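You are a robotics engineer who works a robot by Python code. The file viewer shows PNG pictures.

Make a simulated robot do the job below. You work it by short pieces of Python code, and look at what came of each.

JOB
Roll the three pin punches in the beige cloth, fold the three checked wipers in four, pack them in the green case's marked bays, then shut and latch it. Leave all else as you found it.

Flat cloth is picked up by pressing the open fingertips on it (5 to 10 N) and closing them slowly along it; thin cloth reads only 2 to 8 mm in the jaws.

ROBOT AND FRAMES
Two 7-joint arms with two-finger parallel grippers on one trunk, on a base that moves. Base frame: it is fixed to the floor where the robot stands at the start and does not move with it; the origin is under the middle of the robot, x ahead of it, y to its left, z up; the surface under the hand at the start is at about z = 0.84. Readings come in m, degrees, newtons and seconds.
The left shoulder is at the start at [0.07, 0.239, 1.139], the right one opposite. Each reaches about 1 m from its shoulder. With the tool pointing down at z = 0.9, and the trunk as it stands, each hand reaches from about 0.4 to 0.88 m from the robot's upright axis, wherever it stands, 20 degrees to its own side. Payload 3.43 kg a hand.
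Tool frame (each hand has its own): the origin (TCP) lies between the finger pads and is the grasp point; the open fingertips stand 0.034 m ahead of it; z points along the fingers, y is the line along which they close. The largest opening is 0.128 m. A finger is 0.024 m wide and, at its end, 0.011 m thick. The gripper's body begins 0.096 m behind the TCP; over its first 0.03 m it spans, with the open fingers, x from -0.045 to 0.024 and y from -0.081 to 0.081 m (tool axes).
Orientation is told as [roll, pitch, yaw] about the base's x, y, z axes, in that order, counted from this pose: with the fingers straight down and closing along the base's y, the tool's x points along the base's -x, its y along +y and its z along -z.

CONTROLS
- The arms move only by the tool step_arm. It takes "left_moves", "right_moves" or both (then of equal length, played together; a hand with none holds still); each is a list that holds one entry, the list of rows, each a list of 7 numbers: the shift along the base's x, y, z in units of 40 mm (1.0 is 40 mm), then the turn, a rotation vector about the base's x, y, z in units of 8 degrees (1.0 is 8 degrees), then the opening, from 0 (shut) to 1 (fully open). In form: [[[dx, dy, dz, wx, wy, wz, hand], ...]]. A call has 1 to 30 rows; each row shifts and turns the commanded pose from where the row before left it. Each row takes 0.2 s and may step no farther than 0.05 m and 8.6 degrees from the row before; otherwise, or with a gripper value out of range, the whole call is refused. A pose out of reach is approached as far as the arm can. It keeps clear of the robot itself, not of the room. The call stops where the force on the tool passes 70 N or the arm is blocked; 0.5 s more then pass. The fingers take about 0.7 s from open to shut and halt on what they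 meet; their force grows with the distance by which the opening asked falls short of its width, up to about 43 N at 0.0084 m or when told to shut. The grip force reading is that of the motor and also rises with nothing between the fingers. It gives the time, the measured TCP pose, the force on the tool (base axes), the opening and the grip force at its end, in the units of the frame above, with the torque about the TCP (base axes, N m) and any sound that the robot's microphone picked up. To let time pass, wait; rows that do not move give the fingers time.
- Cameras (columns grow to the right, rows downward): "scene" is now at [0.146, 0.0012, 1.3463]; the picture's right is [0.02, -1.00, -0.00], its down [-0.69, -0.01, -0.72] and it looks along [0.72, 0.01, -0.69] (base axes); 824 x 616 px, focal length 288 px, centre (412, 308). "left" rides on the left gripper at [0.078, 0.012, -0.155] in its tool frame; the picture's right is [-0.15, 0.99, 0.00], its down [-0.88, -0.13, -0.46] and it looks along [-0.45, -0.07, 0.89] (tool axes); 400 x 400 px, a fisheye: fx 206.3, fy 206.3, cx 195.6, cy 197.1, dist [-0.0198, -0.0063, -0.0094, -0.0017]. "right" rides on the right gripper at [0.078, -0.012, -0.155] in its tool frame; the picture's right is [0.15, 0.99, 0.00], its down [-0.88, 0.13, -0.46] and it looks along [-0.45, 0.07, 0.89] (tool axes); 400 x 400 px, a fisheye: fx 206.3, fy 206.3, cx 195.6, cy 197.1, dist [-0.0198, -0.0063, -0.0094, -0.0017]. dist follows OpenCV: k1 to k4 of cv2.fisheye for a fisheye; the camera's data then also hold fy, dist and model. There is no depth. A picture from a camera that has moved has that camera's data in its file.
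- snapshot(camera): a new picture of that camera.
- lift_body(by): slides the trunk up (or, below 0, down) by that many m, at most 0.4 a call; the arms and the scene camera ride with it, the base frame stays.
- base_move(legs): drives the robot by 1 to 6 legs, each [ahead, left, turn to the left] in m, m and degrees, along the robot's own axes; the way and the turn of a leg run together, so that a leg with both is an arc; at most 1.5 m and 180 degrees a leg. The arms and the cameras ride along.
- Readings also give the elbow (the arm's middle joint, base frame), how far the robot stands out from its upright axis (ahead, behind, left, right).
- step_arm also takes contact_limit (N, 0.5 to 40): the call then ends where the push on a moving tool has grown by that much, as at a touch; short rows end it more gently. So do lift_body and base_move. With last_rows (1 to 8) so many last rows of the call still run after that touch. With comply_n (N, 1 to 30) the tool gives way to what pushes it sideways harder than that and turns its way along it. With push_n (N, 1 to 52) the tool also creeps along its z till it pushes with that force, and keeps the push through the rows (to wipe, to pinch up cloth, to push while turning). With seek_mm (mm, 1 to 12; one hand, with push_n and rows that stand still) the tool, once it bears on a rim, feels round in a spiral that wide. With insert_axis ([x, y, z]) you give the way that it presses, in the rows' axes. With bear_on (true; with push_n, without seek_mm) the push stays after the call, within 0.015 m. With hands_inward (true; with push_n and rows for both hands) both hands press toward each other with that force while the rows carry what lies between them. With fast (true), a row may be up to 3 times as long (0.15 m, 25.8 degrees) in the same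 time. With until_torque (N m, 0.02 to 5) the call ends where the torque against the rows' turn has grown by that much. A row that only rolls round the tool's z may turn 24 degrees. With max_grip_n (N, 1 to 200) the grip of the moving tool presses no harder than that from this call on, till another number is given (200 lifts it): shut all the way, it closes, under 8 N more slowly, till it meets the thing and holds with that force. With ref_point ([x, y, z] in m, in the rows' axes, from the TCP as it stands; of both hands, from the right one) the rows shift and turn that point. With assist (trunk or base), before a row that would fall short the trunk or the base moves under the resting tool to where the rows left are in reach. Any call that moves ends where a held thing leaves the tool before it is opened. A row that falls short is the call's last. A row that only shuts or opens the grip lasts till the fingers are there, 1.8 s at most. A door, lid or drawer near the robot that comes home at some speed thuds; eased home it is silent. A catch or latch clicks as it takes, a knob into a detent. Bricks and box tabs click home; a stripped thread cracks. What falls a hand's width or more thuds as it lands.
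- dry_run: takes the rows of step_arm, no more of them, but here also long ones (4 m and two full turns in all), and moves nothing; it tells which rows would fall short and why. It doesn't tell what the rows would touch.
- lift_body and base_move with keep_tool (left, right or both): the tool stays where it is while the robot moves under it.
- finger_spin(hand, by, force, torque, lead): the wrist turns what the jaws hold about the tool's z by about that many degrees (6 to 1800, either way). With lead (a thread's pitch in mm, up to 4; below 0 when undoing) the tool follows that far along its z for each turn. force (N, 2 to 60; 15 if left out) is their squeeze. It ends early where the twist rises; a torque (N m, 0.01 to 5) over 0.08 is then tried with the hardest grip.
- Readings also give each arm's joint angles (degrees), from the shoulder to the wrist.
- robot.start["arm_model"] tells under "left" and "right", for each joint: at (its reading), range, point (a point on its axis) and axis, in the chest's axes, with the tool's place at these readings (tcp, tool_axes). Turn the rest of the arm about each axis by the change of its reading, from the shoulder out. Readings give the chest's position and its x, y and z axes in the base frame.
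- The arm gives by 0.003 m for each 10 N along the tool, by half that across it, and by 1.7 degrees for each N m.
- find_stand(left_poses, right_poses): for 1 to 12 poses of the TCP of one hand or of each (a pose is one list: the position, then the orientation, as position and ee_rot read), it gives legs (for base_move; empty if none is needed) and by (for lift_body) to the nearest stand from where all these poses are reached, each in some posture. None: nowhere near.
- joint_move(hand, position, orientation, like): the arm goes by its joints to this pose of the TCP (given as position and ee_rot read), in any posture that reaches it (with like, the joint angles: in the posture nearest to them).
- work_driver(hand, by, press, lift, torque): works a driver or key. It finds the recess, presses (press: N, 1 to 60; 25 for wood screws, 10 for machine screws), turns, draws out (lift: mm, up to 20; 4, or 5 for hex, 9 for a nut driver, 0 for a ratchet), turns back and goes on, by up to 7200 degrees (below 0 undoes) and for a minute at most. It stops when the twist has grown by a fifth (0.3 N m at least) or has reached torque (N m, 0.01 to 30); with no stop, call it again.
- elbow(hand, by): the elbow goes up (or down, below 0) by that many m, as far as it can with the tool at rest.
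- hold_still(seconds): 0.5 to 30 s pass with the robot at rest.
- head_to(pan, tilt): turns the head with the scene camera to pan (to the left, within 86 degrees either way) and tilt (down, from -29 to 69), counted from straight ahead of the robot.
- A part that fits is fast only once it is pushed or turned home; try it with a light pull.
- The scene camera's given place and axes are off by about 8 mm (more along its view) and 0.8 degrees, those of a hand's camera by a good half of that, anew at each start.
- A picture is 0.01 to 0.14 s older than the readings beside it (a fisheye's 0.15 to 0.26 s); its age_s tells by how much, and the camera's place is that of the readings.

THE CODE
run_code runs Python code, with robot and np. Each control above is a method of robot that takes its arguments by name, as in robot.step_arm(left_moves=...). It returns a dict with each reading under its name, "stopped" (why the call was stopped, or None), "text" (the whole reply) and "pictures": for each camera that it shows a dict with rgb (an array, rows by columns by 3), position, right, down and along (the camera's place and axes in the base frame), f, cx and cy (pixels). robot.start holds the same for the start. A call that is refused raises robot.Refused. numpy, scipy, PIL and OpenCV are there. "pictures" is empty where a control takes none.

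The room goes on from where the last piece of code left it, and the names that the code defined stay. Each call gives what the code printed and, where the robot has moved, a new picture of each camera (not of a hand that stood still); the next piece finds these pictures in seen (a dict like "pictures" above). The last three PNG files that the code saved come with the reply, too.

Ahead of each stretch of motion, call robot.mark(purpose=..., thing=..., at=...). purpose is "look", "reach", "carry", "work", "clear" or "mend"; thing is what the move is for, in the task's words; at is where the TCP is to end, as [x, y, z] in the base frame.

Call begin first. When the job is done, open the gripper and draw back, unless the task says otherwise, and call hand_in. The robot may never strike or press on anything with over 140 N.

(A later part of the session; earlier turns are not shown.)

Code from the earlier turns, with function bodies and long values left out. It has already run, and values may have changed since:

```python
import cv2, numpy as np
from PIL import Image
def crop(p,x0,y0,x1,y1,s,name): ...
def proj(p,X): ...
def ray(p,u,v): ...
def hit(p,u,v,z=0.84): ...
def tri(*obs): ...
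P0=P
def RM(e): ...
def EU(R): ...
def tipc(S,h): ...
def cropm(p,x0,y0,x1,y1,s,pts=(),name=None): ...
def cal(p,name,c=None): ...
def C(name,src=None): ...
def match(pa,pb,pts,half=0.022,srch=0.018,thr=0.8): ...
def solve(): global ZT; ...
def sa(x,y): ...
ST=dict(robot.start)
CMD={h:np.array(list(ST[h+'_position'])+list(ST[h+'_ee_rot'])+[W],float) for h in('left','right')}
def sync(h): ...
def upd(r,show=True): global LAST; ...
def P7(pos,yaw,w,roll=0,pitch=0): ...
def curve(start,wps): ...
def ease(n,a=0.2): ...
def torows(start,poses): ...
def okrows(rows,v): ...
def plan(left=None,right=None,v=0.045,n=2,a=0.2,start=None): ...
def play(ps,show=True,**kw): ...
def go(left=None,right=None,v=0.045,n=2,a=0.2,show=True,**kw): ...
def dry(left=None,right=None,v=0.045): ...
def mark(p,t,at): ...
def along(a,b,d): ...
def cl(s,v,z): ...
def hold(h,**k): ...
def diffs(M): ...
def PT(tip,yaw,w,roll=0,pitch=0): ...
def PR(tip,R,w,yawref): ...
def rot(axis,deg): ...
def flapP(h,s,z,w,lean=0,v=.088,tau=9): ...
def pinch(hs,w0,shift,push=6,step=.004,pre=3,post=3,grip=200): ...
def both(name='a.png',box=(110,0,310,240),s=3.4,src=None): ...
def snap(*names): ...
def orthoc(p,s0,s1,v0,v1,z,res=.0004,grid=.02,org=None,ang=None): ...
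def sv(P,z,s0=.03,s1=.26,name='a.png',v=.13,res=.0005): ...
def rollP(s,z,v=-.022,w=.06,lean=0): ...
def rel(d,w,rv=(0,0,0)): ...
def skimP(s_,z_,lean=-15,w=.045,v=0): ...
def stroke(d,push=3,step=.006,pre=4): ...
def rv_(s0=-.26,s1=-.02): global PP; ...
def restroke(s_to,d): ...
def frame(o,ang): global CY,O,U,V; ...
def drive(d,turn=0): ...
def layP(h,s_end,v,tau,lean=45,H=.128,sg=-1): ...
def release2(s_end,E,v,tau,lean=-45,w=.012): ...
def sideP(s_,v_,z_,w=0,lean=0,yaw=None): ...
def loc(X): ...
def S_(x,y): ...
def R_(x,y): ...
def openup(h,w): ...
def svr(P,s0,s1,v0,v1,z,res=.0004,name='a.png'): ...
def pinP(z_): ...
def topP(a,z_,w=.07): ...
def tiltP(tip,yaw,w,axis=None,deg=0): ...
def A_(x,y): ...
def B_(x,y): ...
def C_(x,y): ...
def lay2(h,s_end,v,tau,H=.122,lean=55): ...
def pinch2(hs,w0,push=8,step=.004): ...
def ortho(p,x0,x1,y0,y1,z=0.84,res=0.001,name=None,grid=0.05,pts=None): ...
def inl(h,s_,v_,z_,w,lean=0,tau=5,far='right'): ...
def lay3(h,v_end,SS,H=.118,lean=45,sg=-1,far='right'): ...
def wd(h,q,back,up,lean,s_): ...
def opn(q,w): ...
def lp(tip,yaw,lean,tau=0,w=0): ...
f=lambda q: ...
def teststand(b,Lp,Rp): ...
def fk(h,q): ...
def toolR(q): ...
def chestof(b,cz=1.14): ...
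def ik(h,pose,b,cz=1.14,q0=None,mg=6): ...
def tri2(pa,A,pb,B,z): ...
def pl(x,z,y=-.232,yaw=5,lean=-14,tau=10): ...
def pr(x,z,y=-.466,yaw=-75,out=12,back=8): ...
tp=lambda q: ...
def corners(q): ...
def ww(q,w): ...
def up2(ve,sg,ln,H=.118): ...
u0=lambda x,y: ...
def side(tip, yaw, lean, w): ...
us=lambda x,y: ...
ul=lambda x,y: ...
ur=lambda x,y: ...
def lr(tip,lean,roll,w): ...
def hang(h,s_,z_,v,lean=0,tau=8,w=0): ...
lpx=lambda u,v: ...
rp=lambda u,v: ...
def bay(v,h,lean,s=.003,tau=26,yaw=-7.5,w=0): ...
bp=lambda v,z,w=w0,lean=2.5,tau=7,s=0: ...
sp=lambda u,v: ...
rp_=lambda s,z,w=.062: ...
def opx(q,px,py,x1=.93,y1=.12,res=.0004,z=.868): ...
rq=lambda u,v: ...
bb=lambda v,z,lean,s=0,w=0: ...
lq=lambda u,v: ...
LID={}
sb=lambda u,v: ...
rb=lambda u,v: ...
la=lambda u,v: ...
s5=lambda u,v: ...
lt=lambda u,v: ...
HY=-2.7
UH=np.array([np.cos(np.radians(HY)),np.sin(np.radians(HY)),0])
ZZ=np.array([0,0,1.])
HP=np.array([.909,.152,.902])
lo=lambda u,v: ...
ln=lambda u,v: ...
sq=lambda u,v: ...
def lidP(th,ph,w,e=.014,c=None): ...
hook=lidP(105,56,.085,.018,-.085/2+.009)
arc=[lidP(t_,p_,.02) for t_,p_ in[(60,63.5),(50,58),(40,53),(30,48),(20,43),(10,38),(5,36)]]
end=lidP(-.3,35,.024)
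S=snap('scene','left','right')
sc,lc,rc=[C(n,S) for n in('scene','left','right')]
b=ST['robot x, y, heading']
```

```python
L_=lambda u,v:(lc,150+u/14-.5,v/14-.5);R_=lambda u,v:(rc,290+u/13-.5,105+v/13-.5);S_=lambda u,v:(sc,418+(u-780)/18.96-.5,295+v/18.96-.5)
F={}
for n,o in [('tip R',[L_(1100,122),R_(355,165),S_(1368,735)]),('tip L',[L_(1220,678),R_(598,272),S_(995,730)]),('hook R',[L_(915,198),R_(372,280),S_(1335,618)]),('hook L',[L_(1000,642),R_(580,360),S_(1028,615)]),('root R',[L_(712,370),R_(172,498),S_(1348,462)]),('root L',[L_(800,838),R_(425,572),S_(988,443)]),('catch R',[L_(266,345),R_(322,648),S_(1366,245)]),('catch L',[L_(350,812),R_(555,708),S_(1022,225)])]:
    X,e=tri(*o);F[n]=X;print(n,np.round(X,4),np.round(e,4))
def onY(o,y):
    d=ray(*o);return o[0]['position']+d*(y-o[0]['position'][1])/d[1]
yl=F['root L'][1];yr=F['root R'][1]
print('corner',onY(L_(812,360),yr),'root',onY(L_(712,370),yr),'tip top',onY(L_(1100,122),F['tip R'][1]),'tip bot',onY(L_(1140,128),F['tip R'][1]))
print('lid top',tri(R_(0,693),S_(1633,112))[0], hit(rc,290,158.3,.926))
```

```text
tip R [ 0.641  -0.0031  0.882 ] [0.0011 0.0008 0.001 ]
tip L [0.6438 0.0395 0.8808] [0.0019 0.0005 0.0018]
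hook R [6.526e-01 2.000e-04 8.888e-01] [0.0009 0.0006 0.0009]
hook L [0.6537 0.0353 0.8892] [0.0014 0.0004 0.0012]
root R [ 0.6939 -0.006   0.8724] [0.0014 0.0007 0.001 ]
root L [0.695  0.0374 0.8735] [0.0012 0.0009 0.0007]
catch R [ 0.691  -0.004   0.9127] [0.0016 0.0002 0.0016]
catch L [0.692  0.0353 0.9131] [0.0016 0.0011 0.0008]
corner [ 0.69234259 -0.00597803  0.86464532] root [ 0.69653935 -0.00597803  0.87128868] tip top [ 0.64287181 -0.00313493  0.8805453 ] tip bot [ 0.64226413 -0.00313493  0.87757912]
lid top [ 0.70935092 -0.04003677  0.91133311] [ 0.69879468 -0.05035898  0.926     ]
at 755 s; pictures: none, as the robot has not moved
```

```python
PIV={'R':np.array([.695,.0165,.872]),'L':np.array([.695,.0165,.872])+.300*np.array([-UH[1],UH[0],0])}
print(PIV,(LID['L tip R']+LID['L tip L'])/2-PIV['L'],(F['tip R']+F['tip L'])/2-PIV['R'])
def latP(k,ex,ez,ph=43,w=0):
    p=np.radians(ph);yt=UH*np.sin(p)+ZZ*np.cos(p)
    return lp(PIV[k]+UH*ex+ZZ*ez-.0105*yt,90+HY,ph-90,0,w)
def latA(k,al,s=.041,d=.012,ph=43):
    a=np.radians(al);return latP(k,-s*np.cos(a)-d*np.sin(a),s*np.sin(a)-d*np.cos(a),ph)
hp=lp([.765,.135,.928],-2.6,9,14,0)
for bx in(.02,0.0):
    bb_=[bx,b[1],b[2]]
    for n,h,q in[('hold','right',hp),('R0','left',latP('R',-.075,-.004)),('R1','left',latA('R',90)),('L0','left',latP('L',-.075,-.004)),('L1','left',latA('L',90))]:
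        e,j=ik(h,q,bb_,1.142,q0=ST[h+'_joint angles'],mg=3);print(bx,n,round(e,1),np.round(j).astype(int).tolist())
print(np.round(corners(latP('R',-.043,-.006)),3),np.round(tp(latP('R',-.043,-.006)),4))
```

```text
{'R': array([0.695 , 0.0165, 0.872 ]), 'L': array([0.70913194, 0.31616696, 0.872     ])} [-0.0526305   0.00096502  0.00951887] [-0.05260368  0.00167849  0.00943664]
0.02 hold 0.0 [98, 5, -97, 69, -90, 73, -112]
0.02 R0 0.0 [93, 8, -110, 122, -141, 93, 28]
0.02 R1 0.0 [97, 10, -107, 114, -136, 86, 19]
0.02 L0 0.0 [101, 54, -125, 137, -155, 69, 11]
0.02 L1 0.0 [106, 52, -121, 128, -144, 63, 3]
0.0 hold 0.0 [97, 4, -97, 63, -89, 73, -116]
0.0 R0 0.0 [93, 9, -110, 119, -141, 90, 26]
0.0 R1 0.0 [97, 11, -107, 111, -136, 83, 17]
0.0 L0 0.0 [102, 53, -125, 134, -154, 67, 10]
0.0 L1 0.0 [106, 51, -120, 124, -143, 61, 2]
[[ 0.607  0.066  1.006]
 [ 0.497  0.071  0.888]
 [ 0.604 -0.003  1.006]
 [ 0.494  0.002  0.888]] [0.6449 0.0189 0.8583]
at 755 s; pictures: none, as the robot has not moved
```

```python
mark('clear','case lid',CMD['left'][:3]+[-.085,0,0])
drive([-.085,0,0],0)
hp=lambda z:lp([.78,.15,z],-92.6,13,-9,0)
Rw=[lp([.70,-.14,.99],-35,4,8,0),lp([.77,.03,.975],-80,12,-4,0),hp(.945),hp(.9305)]
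Lw=[lp([.60,.09,.895],87.3,-50,0,.008),latP('R',-.085,-.003),latP('R',-.066,-.005)]
d=dry(left=Lw,right=Rw)
if 'every row' in d['text']:
    mark('reach','right latch',Lw[-1])
    go(left=Lw,right=Rw,v=.035,a=.25)
    S=snap('scene','left','right');both('a.png',(80,60,340,280),3.6,S);cropm(S['scene'],280,200,520,350,6,name='b.png');
```

```text
t 756.9 stopped: None | base [0.0091, 0.0706, -0.5] chest z 1.141
  l [0.5832, 0.1626, 0.9373] [-54.6, -0.1, 87.2] w 0.023 gf 0.2 F [-1.1, -3.4, 0.8] j [100, 27, -115, 139, -150, 93, 27]
  r [0.6071, -0.18, 1.0313] [0.2, -14.9, -2.6] w 0.0 gf 33.3 F [0.3, 0.1, -0.1] j [112, 48, -99, 114, -88, 84, -112]
  > stops so far: 1, the hardest at 84 N
every row is in reach
t 762.8 stopped: None | base [0.0092, 0.0707, -0.5] chest z 1.1409
  l [0.5965, 0.0212, 0.8832] [-47.2, 0.0, 87.5] w 0.0 gf 33.0 F [-1.1, -2.6, 0.6] j [93, 8, -110, 120, -141, 92, 27]
  r [0.771, 0.1443, 0.9633] [13.0, 8.6, -90.4] w 0.0 gf 33.4 F [-0.2, 0.2, -0.3] j [100, 2, -100, 61, -84, 72, -30]
  > left joints allow a turn about the tool's z of: [160.0, -180.0]
  > right joints allow a turn about the tool's z of: [200.0, -140.0]
  > stops so far: 1, the hardest at 84 N
at 763 s; pictures: scene, right, left, a.png, b.png
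```

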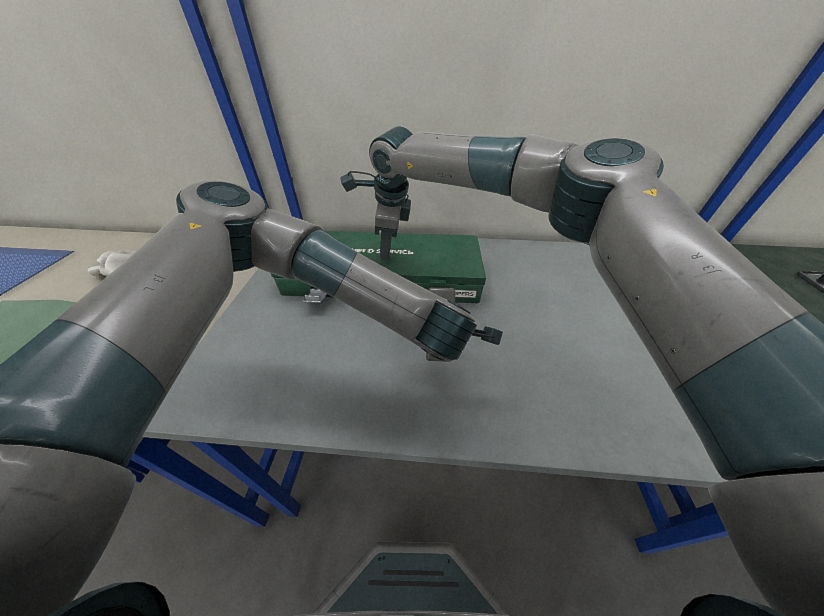

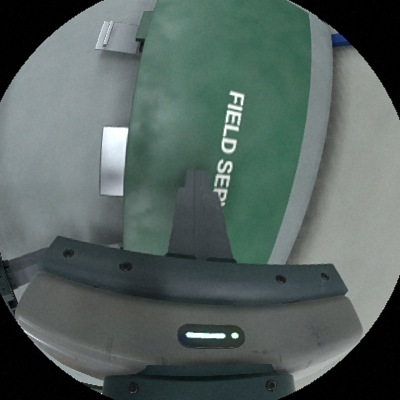

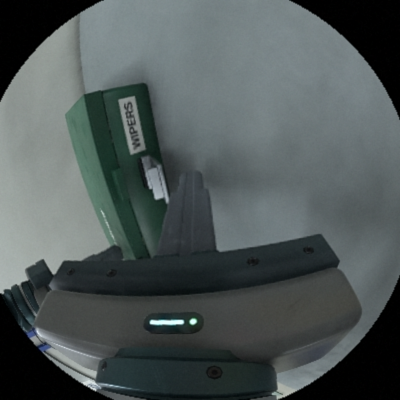

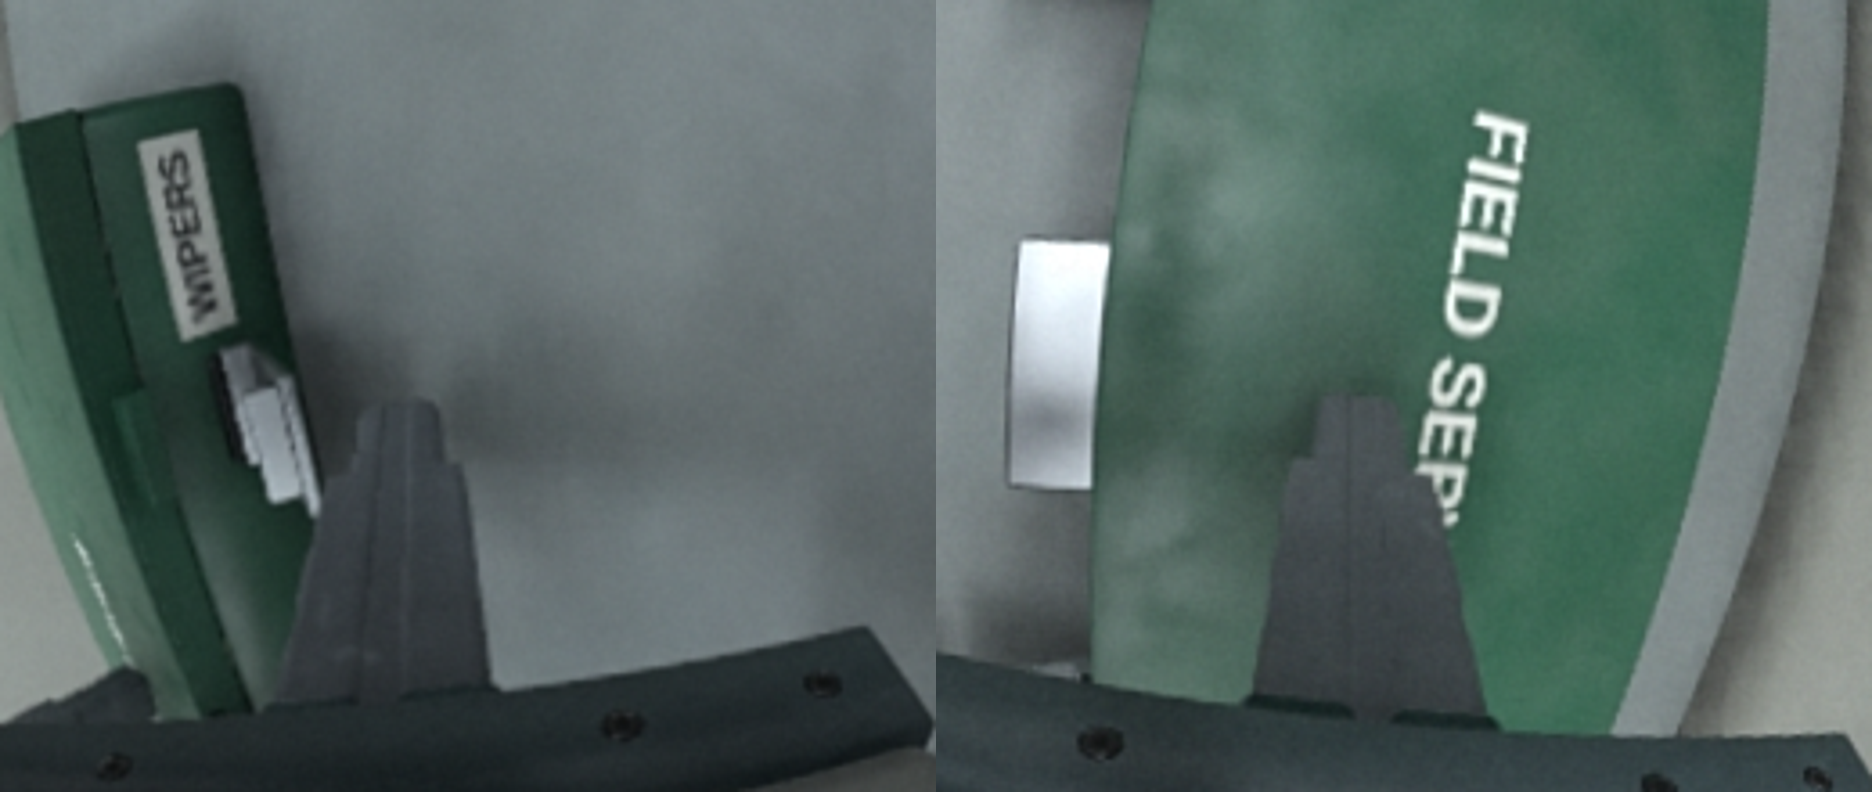

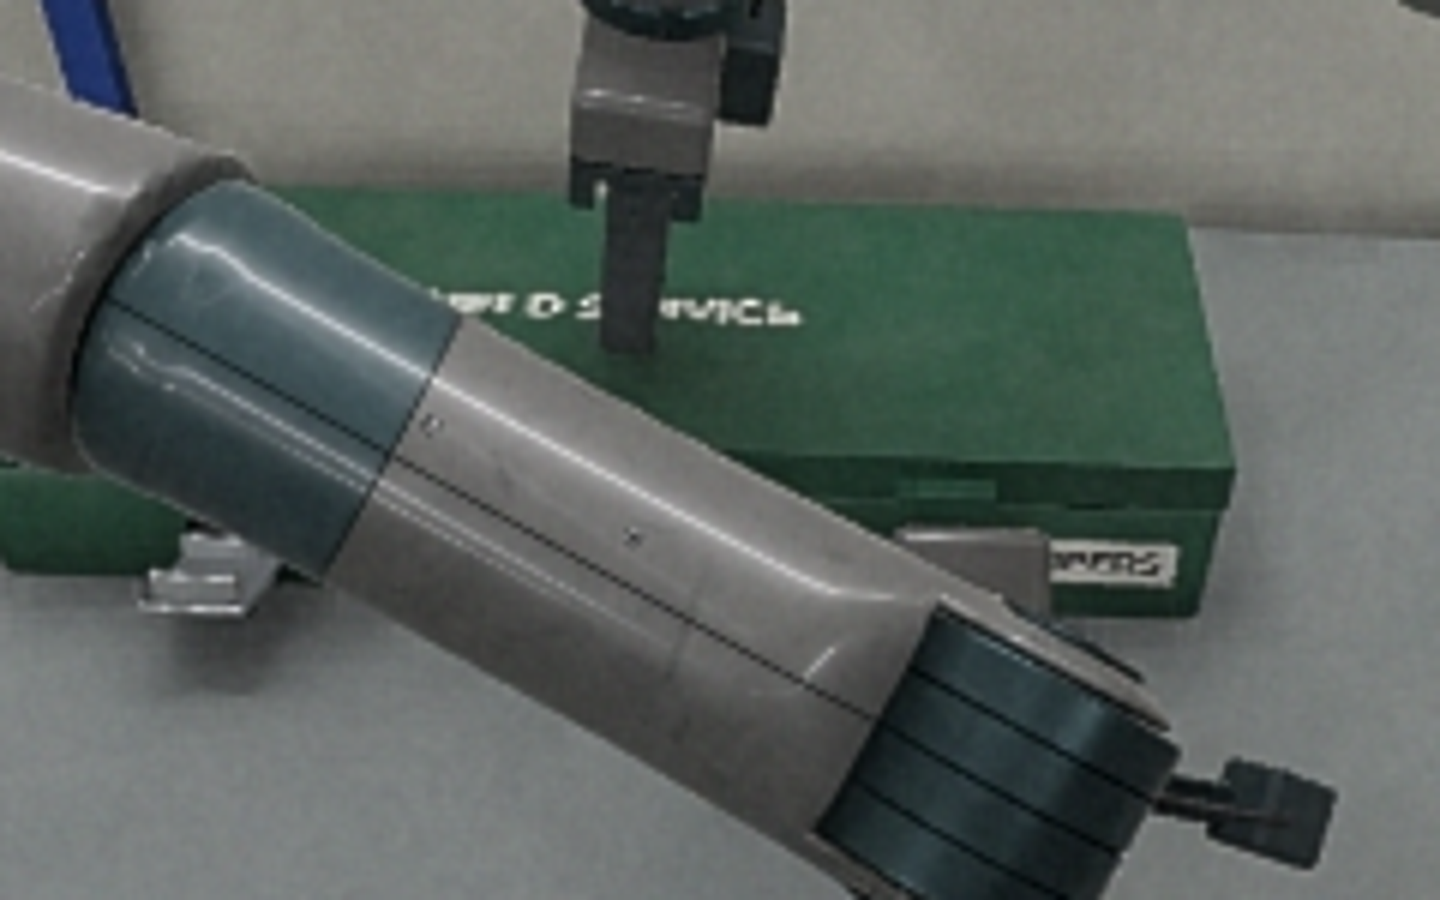

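```python
lc=C('left',S);cropm(S['left'],120,130,230,230,8,[F[k] for k in F],name='c.png')
mark('work','case lid',hp(.926))
r=upd(robot.step_arm(right_moves=[[[0,0,0,0,0,0,0]]*6],push_n=20,bear_on=True));sync('right');CMD['right'][6]=0
print(tp(CMD['right']))
Lw=[latP('R',-.046,-.005),latP('R',-.042,.001),latA('R',42),latA('R',55),latA('R',68),latA('R',78)]
mark('work','right latch',latA('R',90))
go(left=Lw,v=.008,a=.2)
S=snap('scene','left');cropm(S['left'],100,100,260,260,6,name='a.png');
```

```text
t 764.3 stopped: None | base [0.0091, 0.0706, -0.5] chest z 1.1411
  l [0.5951, 0.02, 0.8835] [-47.3, 0.0, 87.5] w 0.0 gf 33.2 F [-0.7, -2.4, 0.4] j [93, 8, -110, 120, -141, 92, 27]
  r [0.7716, 0.1447, 0.9606] [12.9, 8.1, -90.5] w 0.0 gf 33.1 F [-8.2, -4.7, 18.8] j [99, 1, -100, 59, -84, 72, -31]
  > right joints allow a turn about the tool's z of: [200.0, -140.0]
  > stops so far: 1, the hardest at 84 N
[0.77923097 0.14930332 0.92778875]
t 767.5 stopped: None | base [0.0092, 0.0706, -0.5] chest z 1.1409
  l [0.642, 0.0185, 0.9257] [-47.3, 0.0, 87.5] w 0.0 gf 33.0 F [-1.0, -2.9, 1.5] j [97, 10, -107, 114, -136, 86, 20]
  r [0.7718, 0.1448, 0.9606] [12.8, 8.2, -90.5] w 0.0 gf 33.3 F [-8.3, -4.0, 17.6] j [99, 1, -100, 59, -83, 72, -31]
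  > left joints allow a turn about the tool's z of: [230.0, -190.0]
  > stops so far: 1, the hardest at 84 N
at 768 s; pictures: scene, left, c.png, a.png
```

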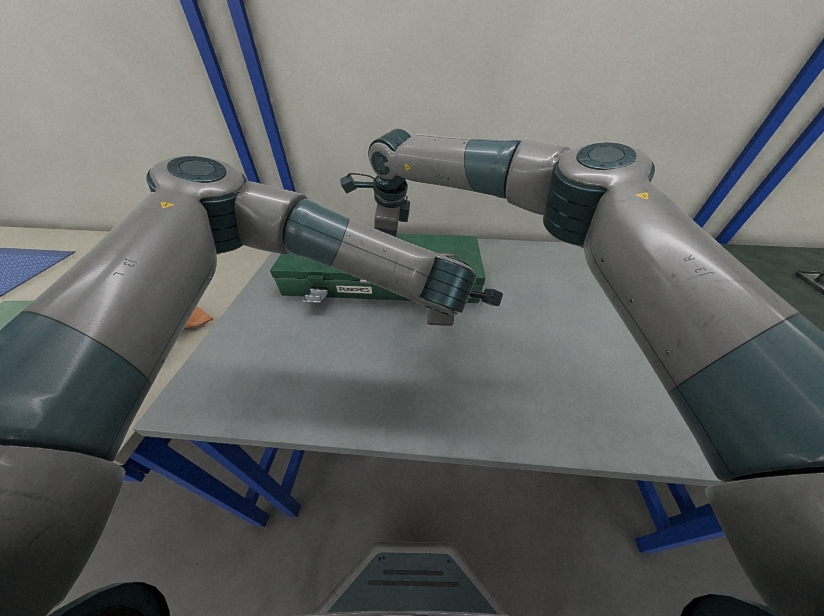

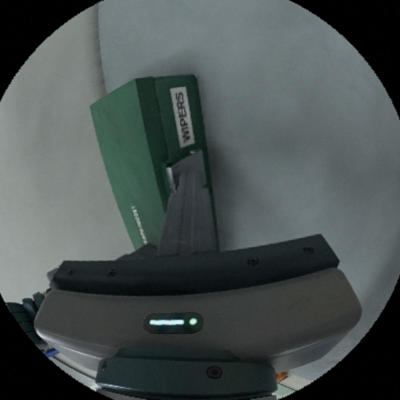

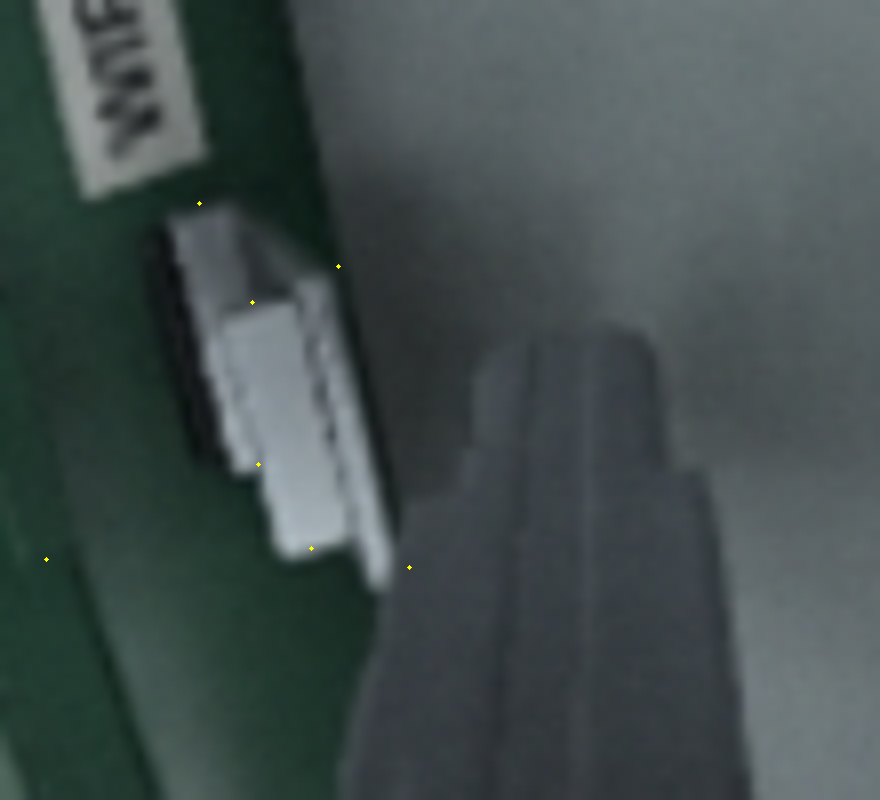

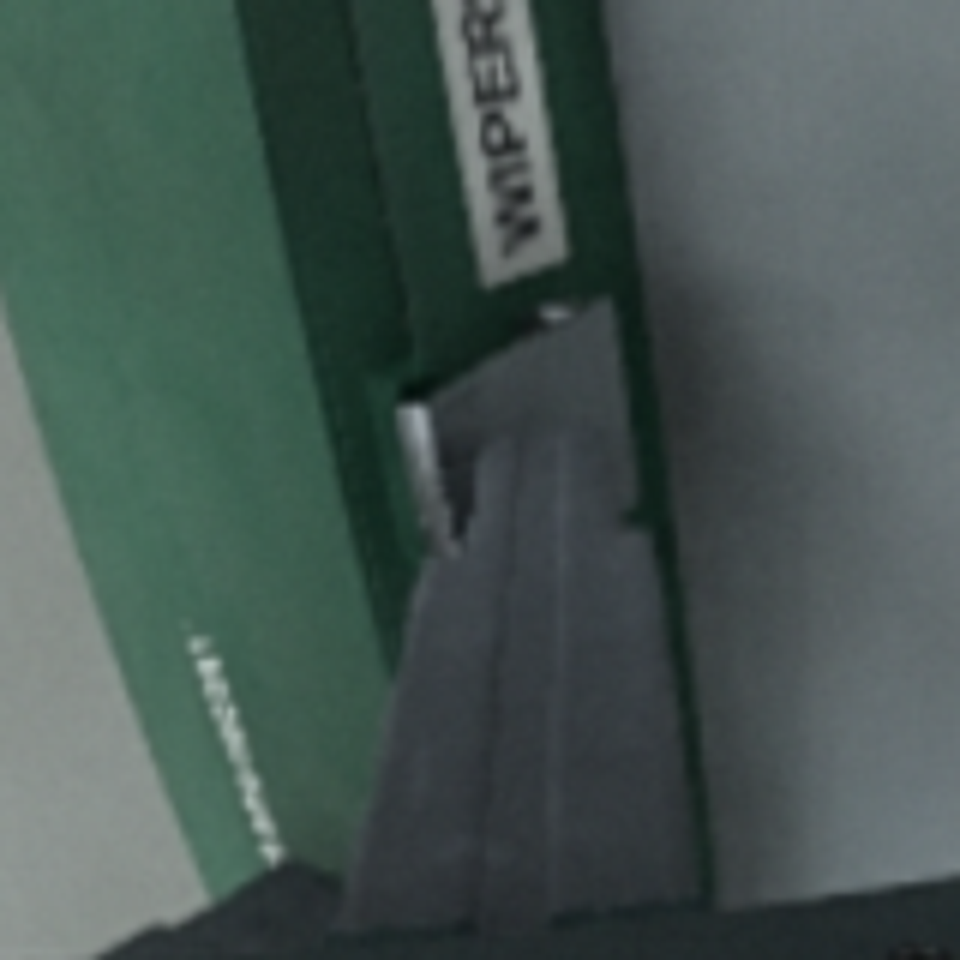

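```python
r=go(left=[latP('R',-.001,.042)],v=.002,a=0,contact_limit=20)
print(np.round(tp(CMD['left']),4))
S=snap('scene','left');cropm(S['left'],100,100,260,260,6,name='a.png');
```

```text
t 769.9 stopped: None | base [0.009, 0.0707, -0.5] chest z 1.1409
  l [0.6544, 0.0181, 0.9282] [-46.4, -0.1, 87.4] w 0.0 gf 33.0 F [-17.1, 1.1, -2.3] j [97, 10, -106, 111, -135, 84, 17]
  r [0.7716, 0.1449, 0.9606] [13.2, 8.1, -90.5] w 0.0 gf 33.7 F [-4.3, -5.5, 17.8] j [99, 1, -100, 59, -84, 72, -31]
  > left joints allow a turn about the tool's z of: [220.0, -190.0]
  > heard: click
  > stops so far: 1, the hardest at 84 N
  ! left off by [-0.0076  0.     -0.0013] 0.6
[0.6868 0.0169 0.9063]
at 770 s; pictures: scene, left, a.png
```

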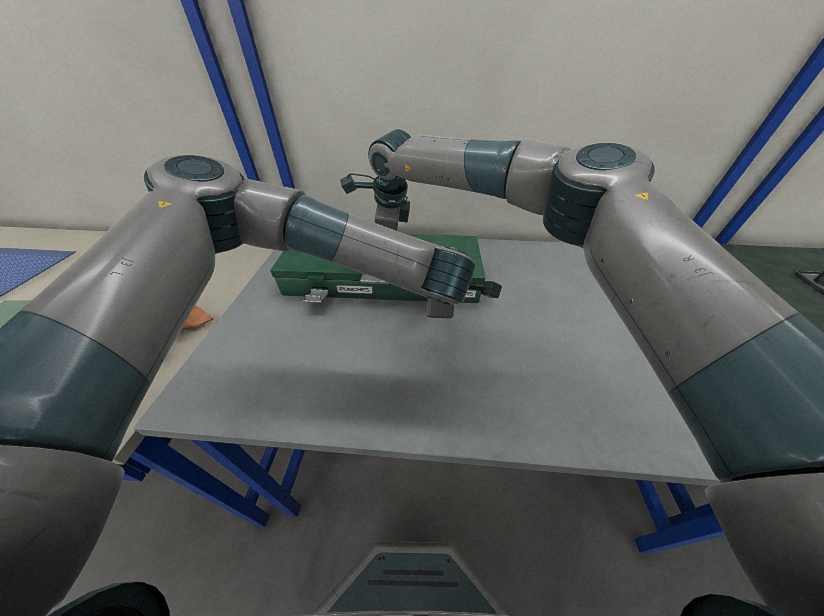

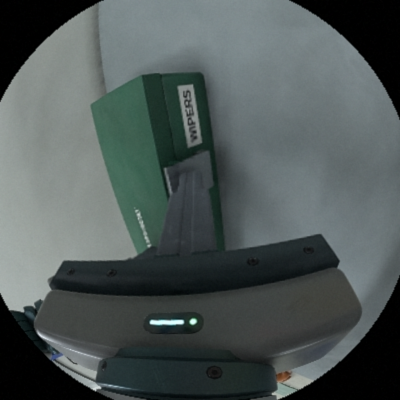

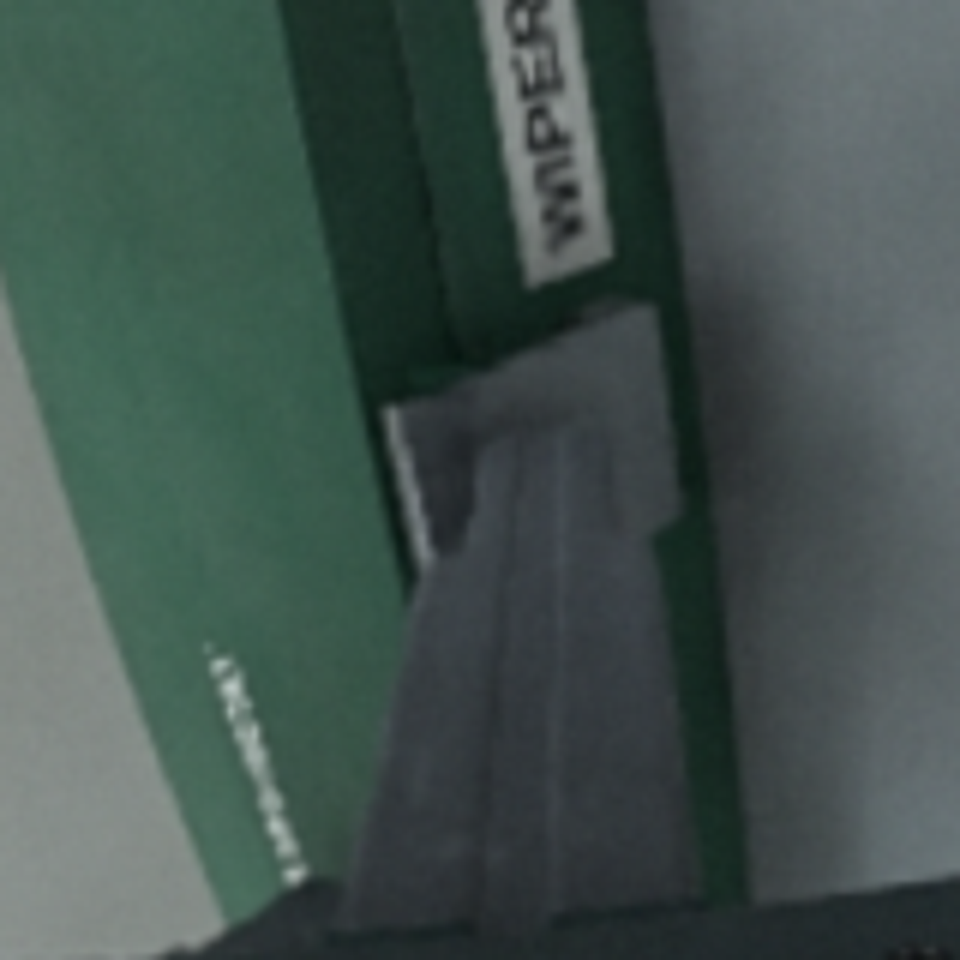

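```python
VH=np.array([-UH[1],UH[0],0])
def sh(q,v): q=q.copy();q[:3]+=VH*v;return q
Lw=[latP('R',-.035,.04),sh(latP('R',-.07,.03),.04),sh(latP('L',-.08,.004),-.07),latP('L',-.074,-.005)]
Aw=[latP('L',-.046,-.005),latP('L',-.042,.001),latA('L',42),latA('L',55),latA('L',68),latA('L',78)]
d=dry(left=Lw+Aw)
if 'every row' in d['text']:
    mark('reach','left latch',Lw[-1])
    go(left=Lw,v=.035,a=.25)
    S=snap('scene','left','right');lc=C('left',S)
    Image.fromarray(np.hstack([cropm(S['left'],120,120,230,230,7,[F[k]+VH*.3 for k in F]),cropm(S['right'],60,0,180,110,7)])).save('a.png');cropm(S['scene'],260,215,500,320,6,name='b.png');
```

```text
every row is in reach
t 773.6 stopped: None | base [0.0092, 0.0706, -0.5] chest z 1.1418
  l [0.6021, 0.3208, 0.8829] [-47.3, 0.1, 87.5] w 0.0 gf 33.5 F [-0.3, -3.0, 1.1] j [100, 54, -122, 136, -155, 70, 10]
  r [0.772, 0.1451, 0.9606] [12.8, 8.0, -90.5] w 0.0 gf 33.6 F [-8.1, -5.9, 17.6] j [99, 1, -100, 59, -84, 72, -31]
  > left joints allow a turn about the tool's z of: [200.0, -240.0]
  > stops so far: 1, the hardest at 84 N
at 774 s; pictures: scene, left, a.png, b.png
```

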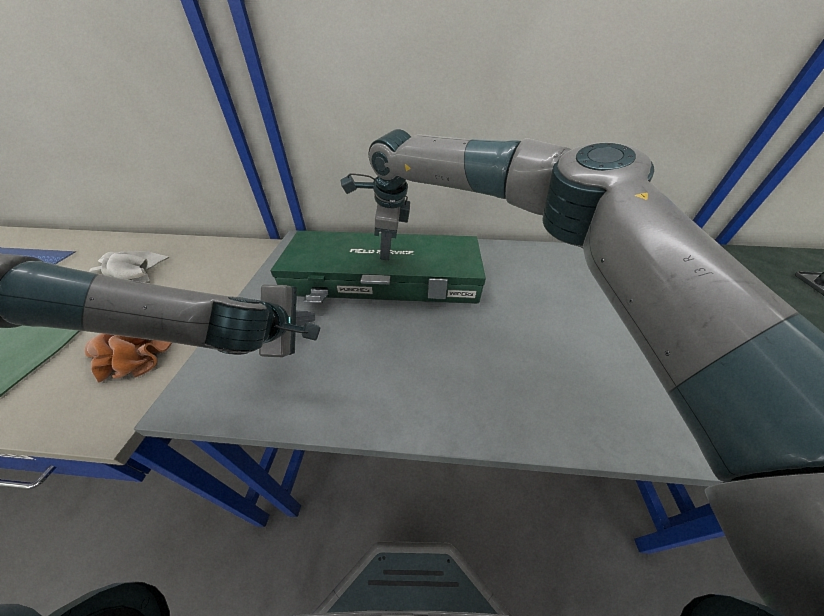

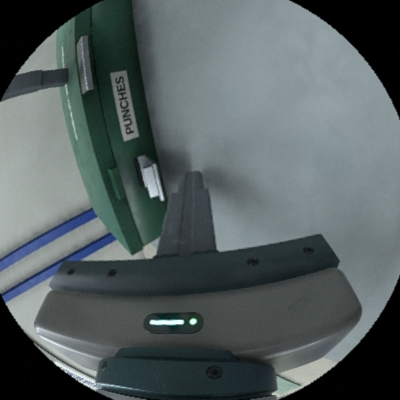

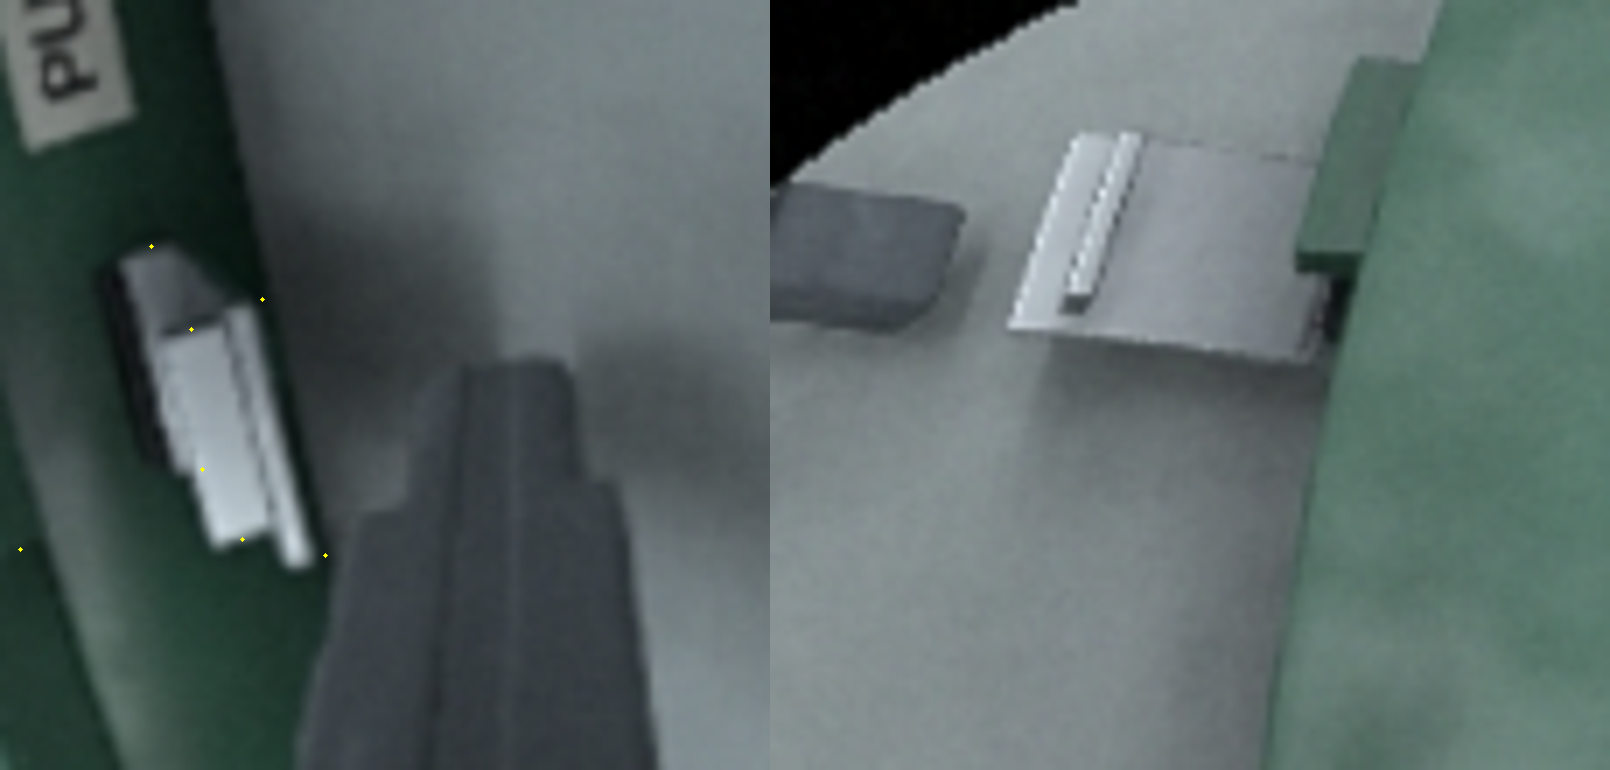

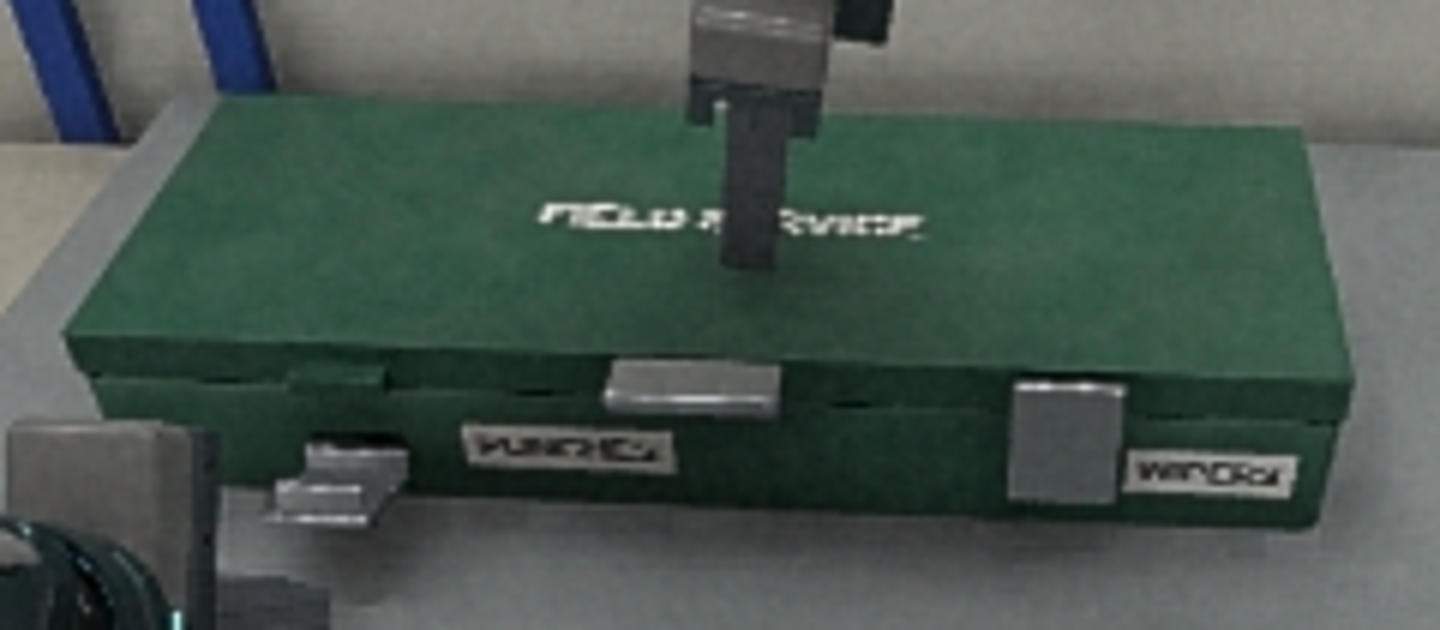

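```python
mark('work','left latch',latA('L',90))
go(left=Aw,v=.008,a=.2,show=False)
r=go(left=[latP('L',-.001,.042)],v=.002,a=0,contact_limit=20)
S=snap('scene','left','right')
Image.fromarray(np.hstack([cropm(S['left'],120,120,230,230,7),cropm(S['right'],60,0,180,110,7)])).save('a.png')
```

```text
t 778.8 stopped: None | base [0.009, 0.0706, -0.4] chest z 1.1416
  l [0.6687, 0.3172, 0.928] [-46.5, 0.1, 87.5] w 0.0 gf 33.2 F [-14.2, -2.2, -1.0] j [106, 50, -120, 125, -142, 62, 2]
  r [0.772, 0.1452, 0.9606] [13.2, 8.0, -90.5] w 0.0 gf 33.1 F [-4.3, -7.0, 17.5] j [99, 1, -100, 59, -84, 72, -31]
  > left joints allow a turn about the tool's z of: [190.0, -240.0]
  > heard: click
  > stops so far: 1, the hardest at 84 N
  ! left off by [-0.0074 -0.0005 -0.0015] 0.5
at 779 s; pictures: scene, left, a.png
```

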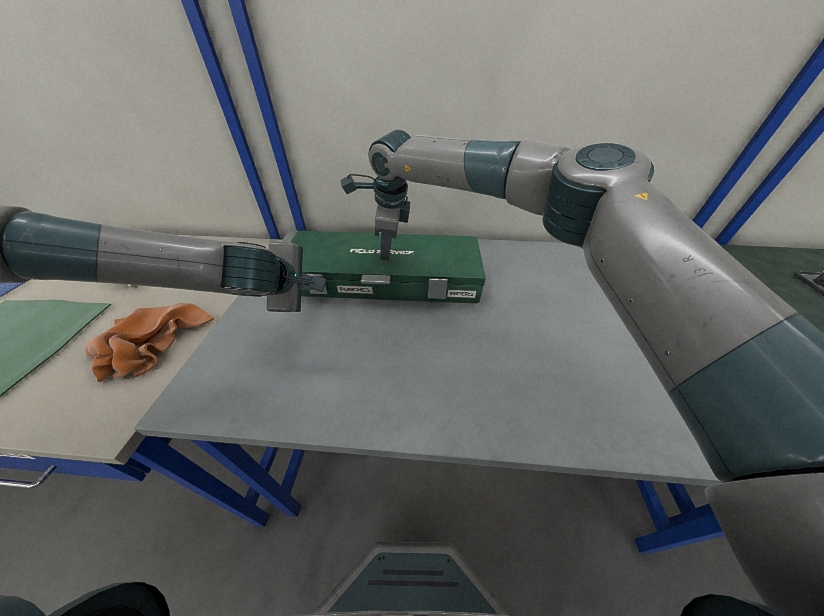

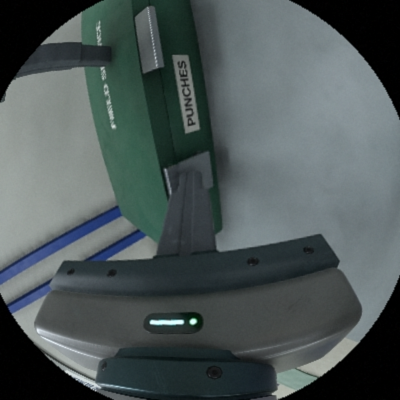

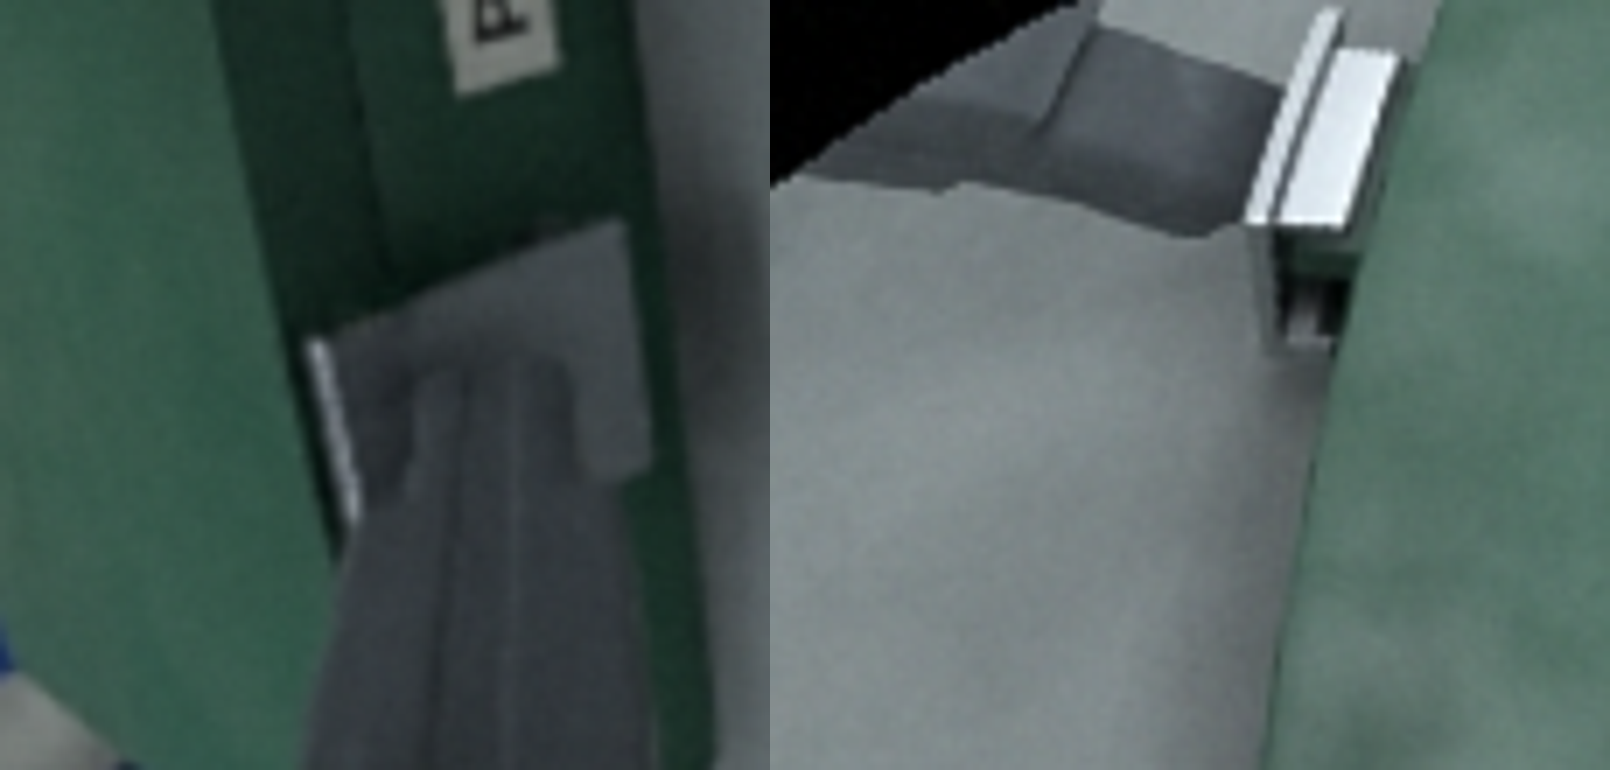

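```python
Lw=[latP('L',-.04,.044),lp([.615,.335,.96],87,-33,0,.05),lp([.57,.35,1.03],87,-15,0,.09)]
t0=tp(CMD['right'])
Rw=[lp(t0+[-.003,0,.025],-92.6,13,-9,0),lp([.72,.03,1.01],-80,12,-4,.04),lp([.60,-.18,1.05],-60,6,0,.09)]
d=dry(left=Lw,right=Rw)
if 'every row' in d['text']:
    mark('clear','green case',Lw[-1])
    go(left=Lw,right=Rw,v=.035,a=.25)
    S=snap('scene','left','right');both('a.png',(0,0,400,400),2.3,S);cropm(S['scene'],260,215,500,320,6,name='b.png')
    Image.fromarray(np.hstack([np.asarray(P0['scene']['rgb']).astype(np.uint8),np.asarray(S['scene']['rgb']).astype(np.uint8)])).save('c.png')
```

```text
every row is in reach
t 783.7 stopped: None | base [0.0092, 0.0707, -0.5] chest z 1.1417
  l [0.5601, 0.3501, 1.063] [-15.1, -0.2, 86.9] w 0.0893 gf 0.1 F [0.7, -2.1, -0.2] j [130, 54, -116, 121, -80, 78, -29]
  r [0.5995, -0.1802, 1.0725] [6.2, 0.8, -60.3] w 0.0893 gf 0.1 F [-0.2, 0.2, -0.1] j [113, 47, -97, 105, -74, 90, -62]
  > left joints allow a turn about the tool's z of: [140.0, -200.0]
  > right joints allow a turn about the tool's z of: [240.0, -110.0]
  > stops so far: 1, the hardest at 84 N
  ! right off by [ 0.0026  0.0016 -0.0113] 0.9
at 784 s; pictures: scene, right, left, a.png, b.png, c.png
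```

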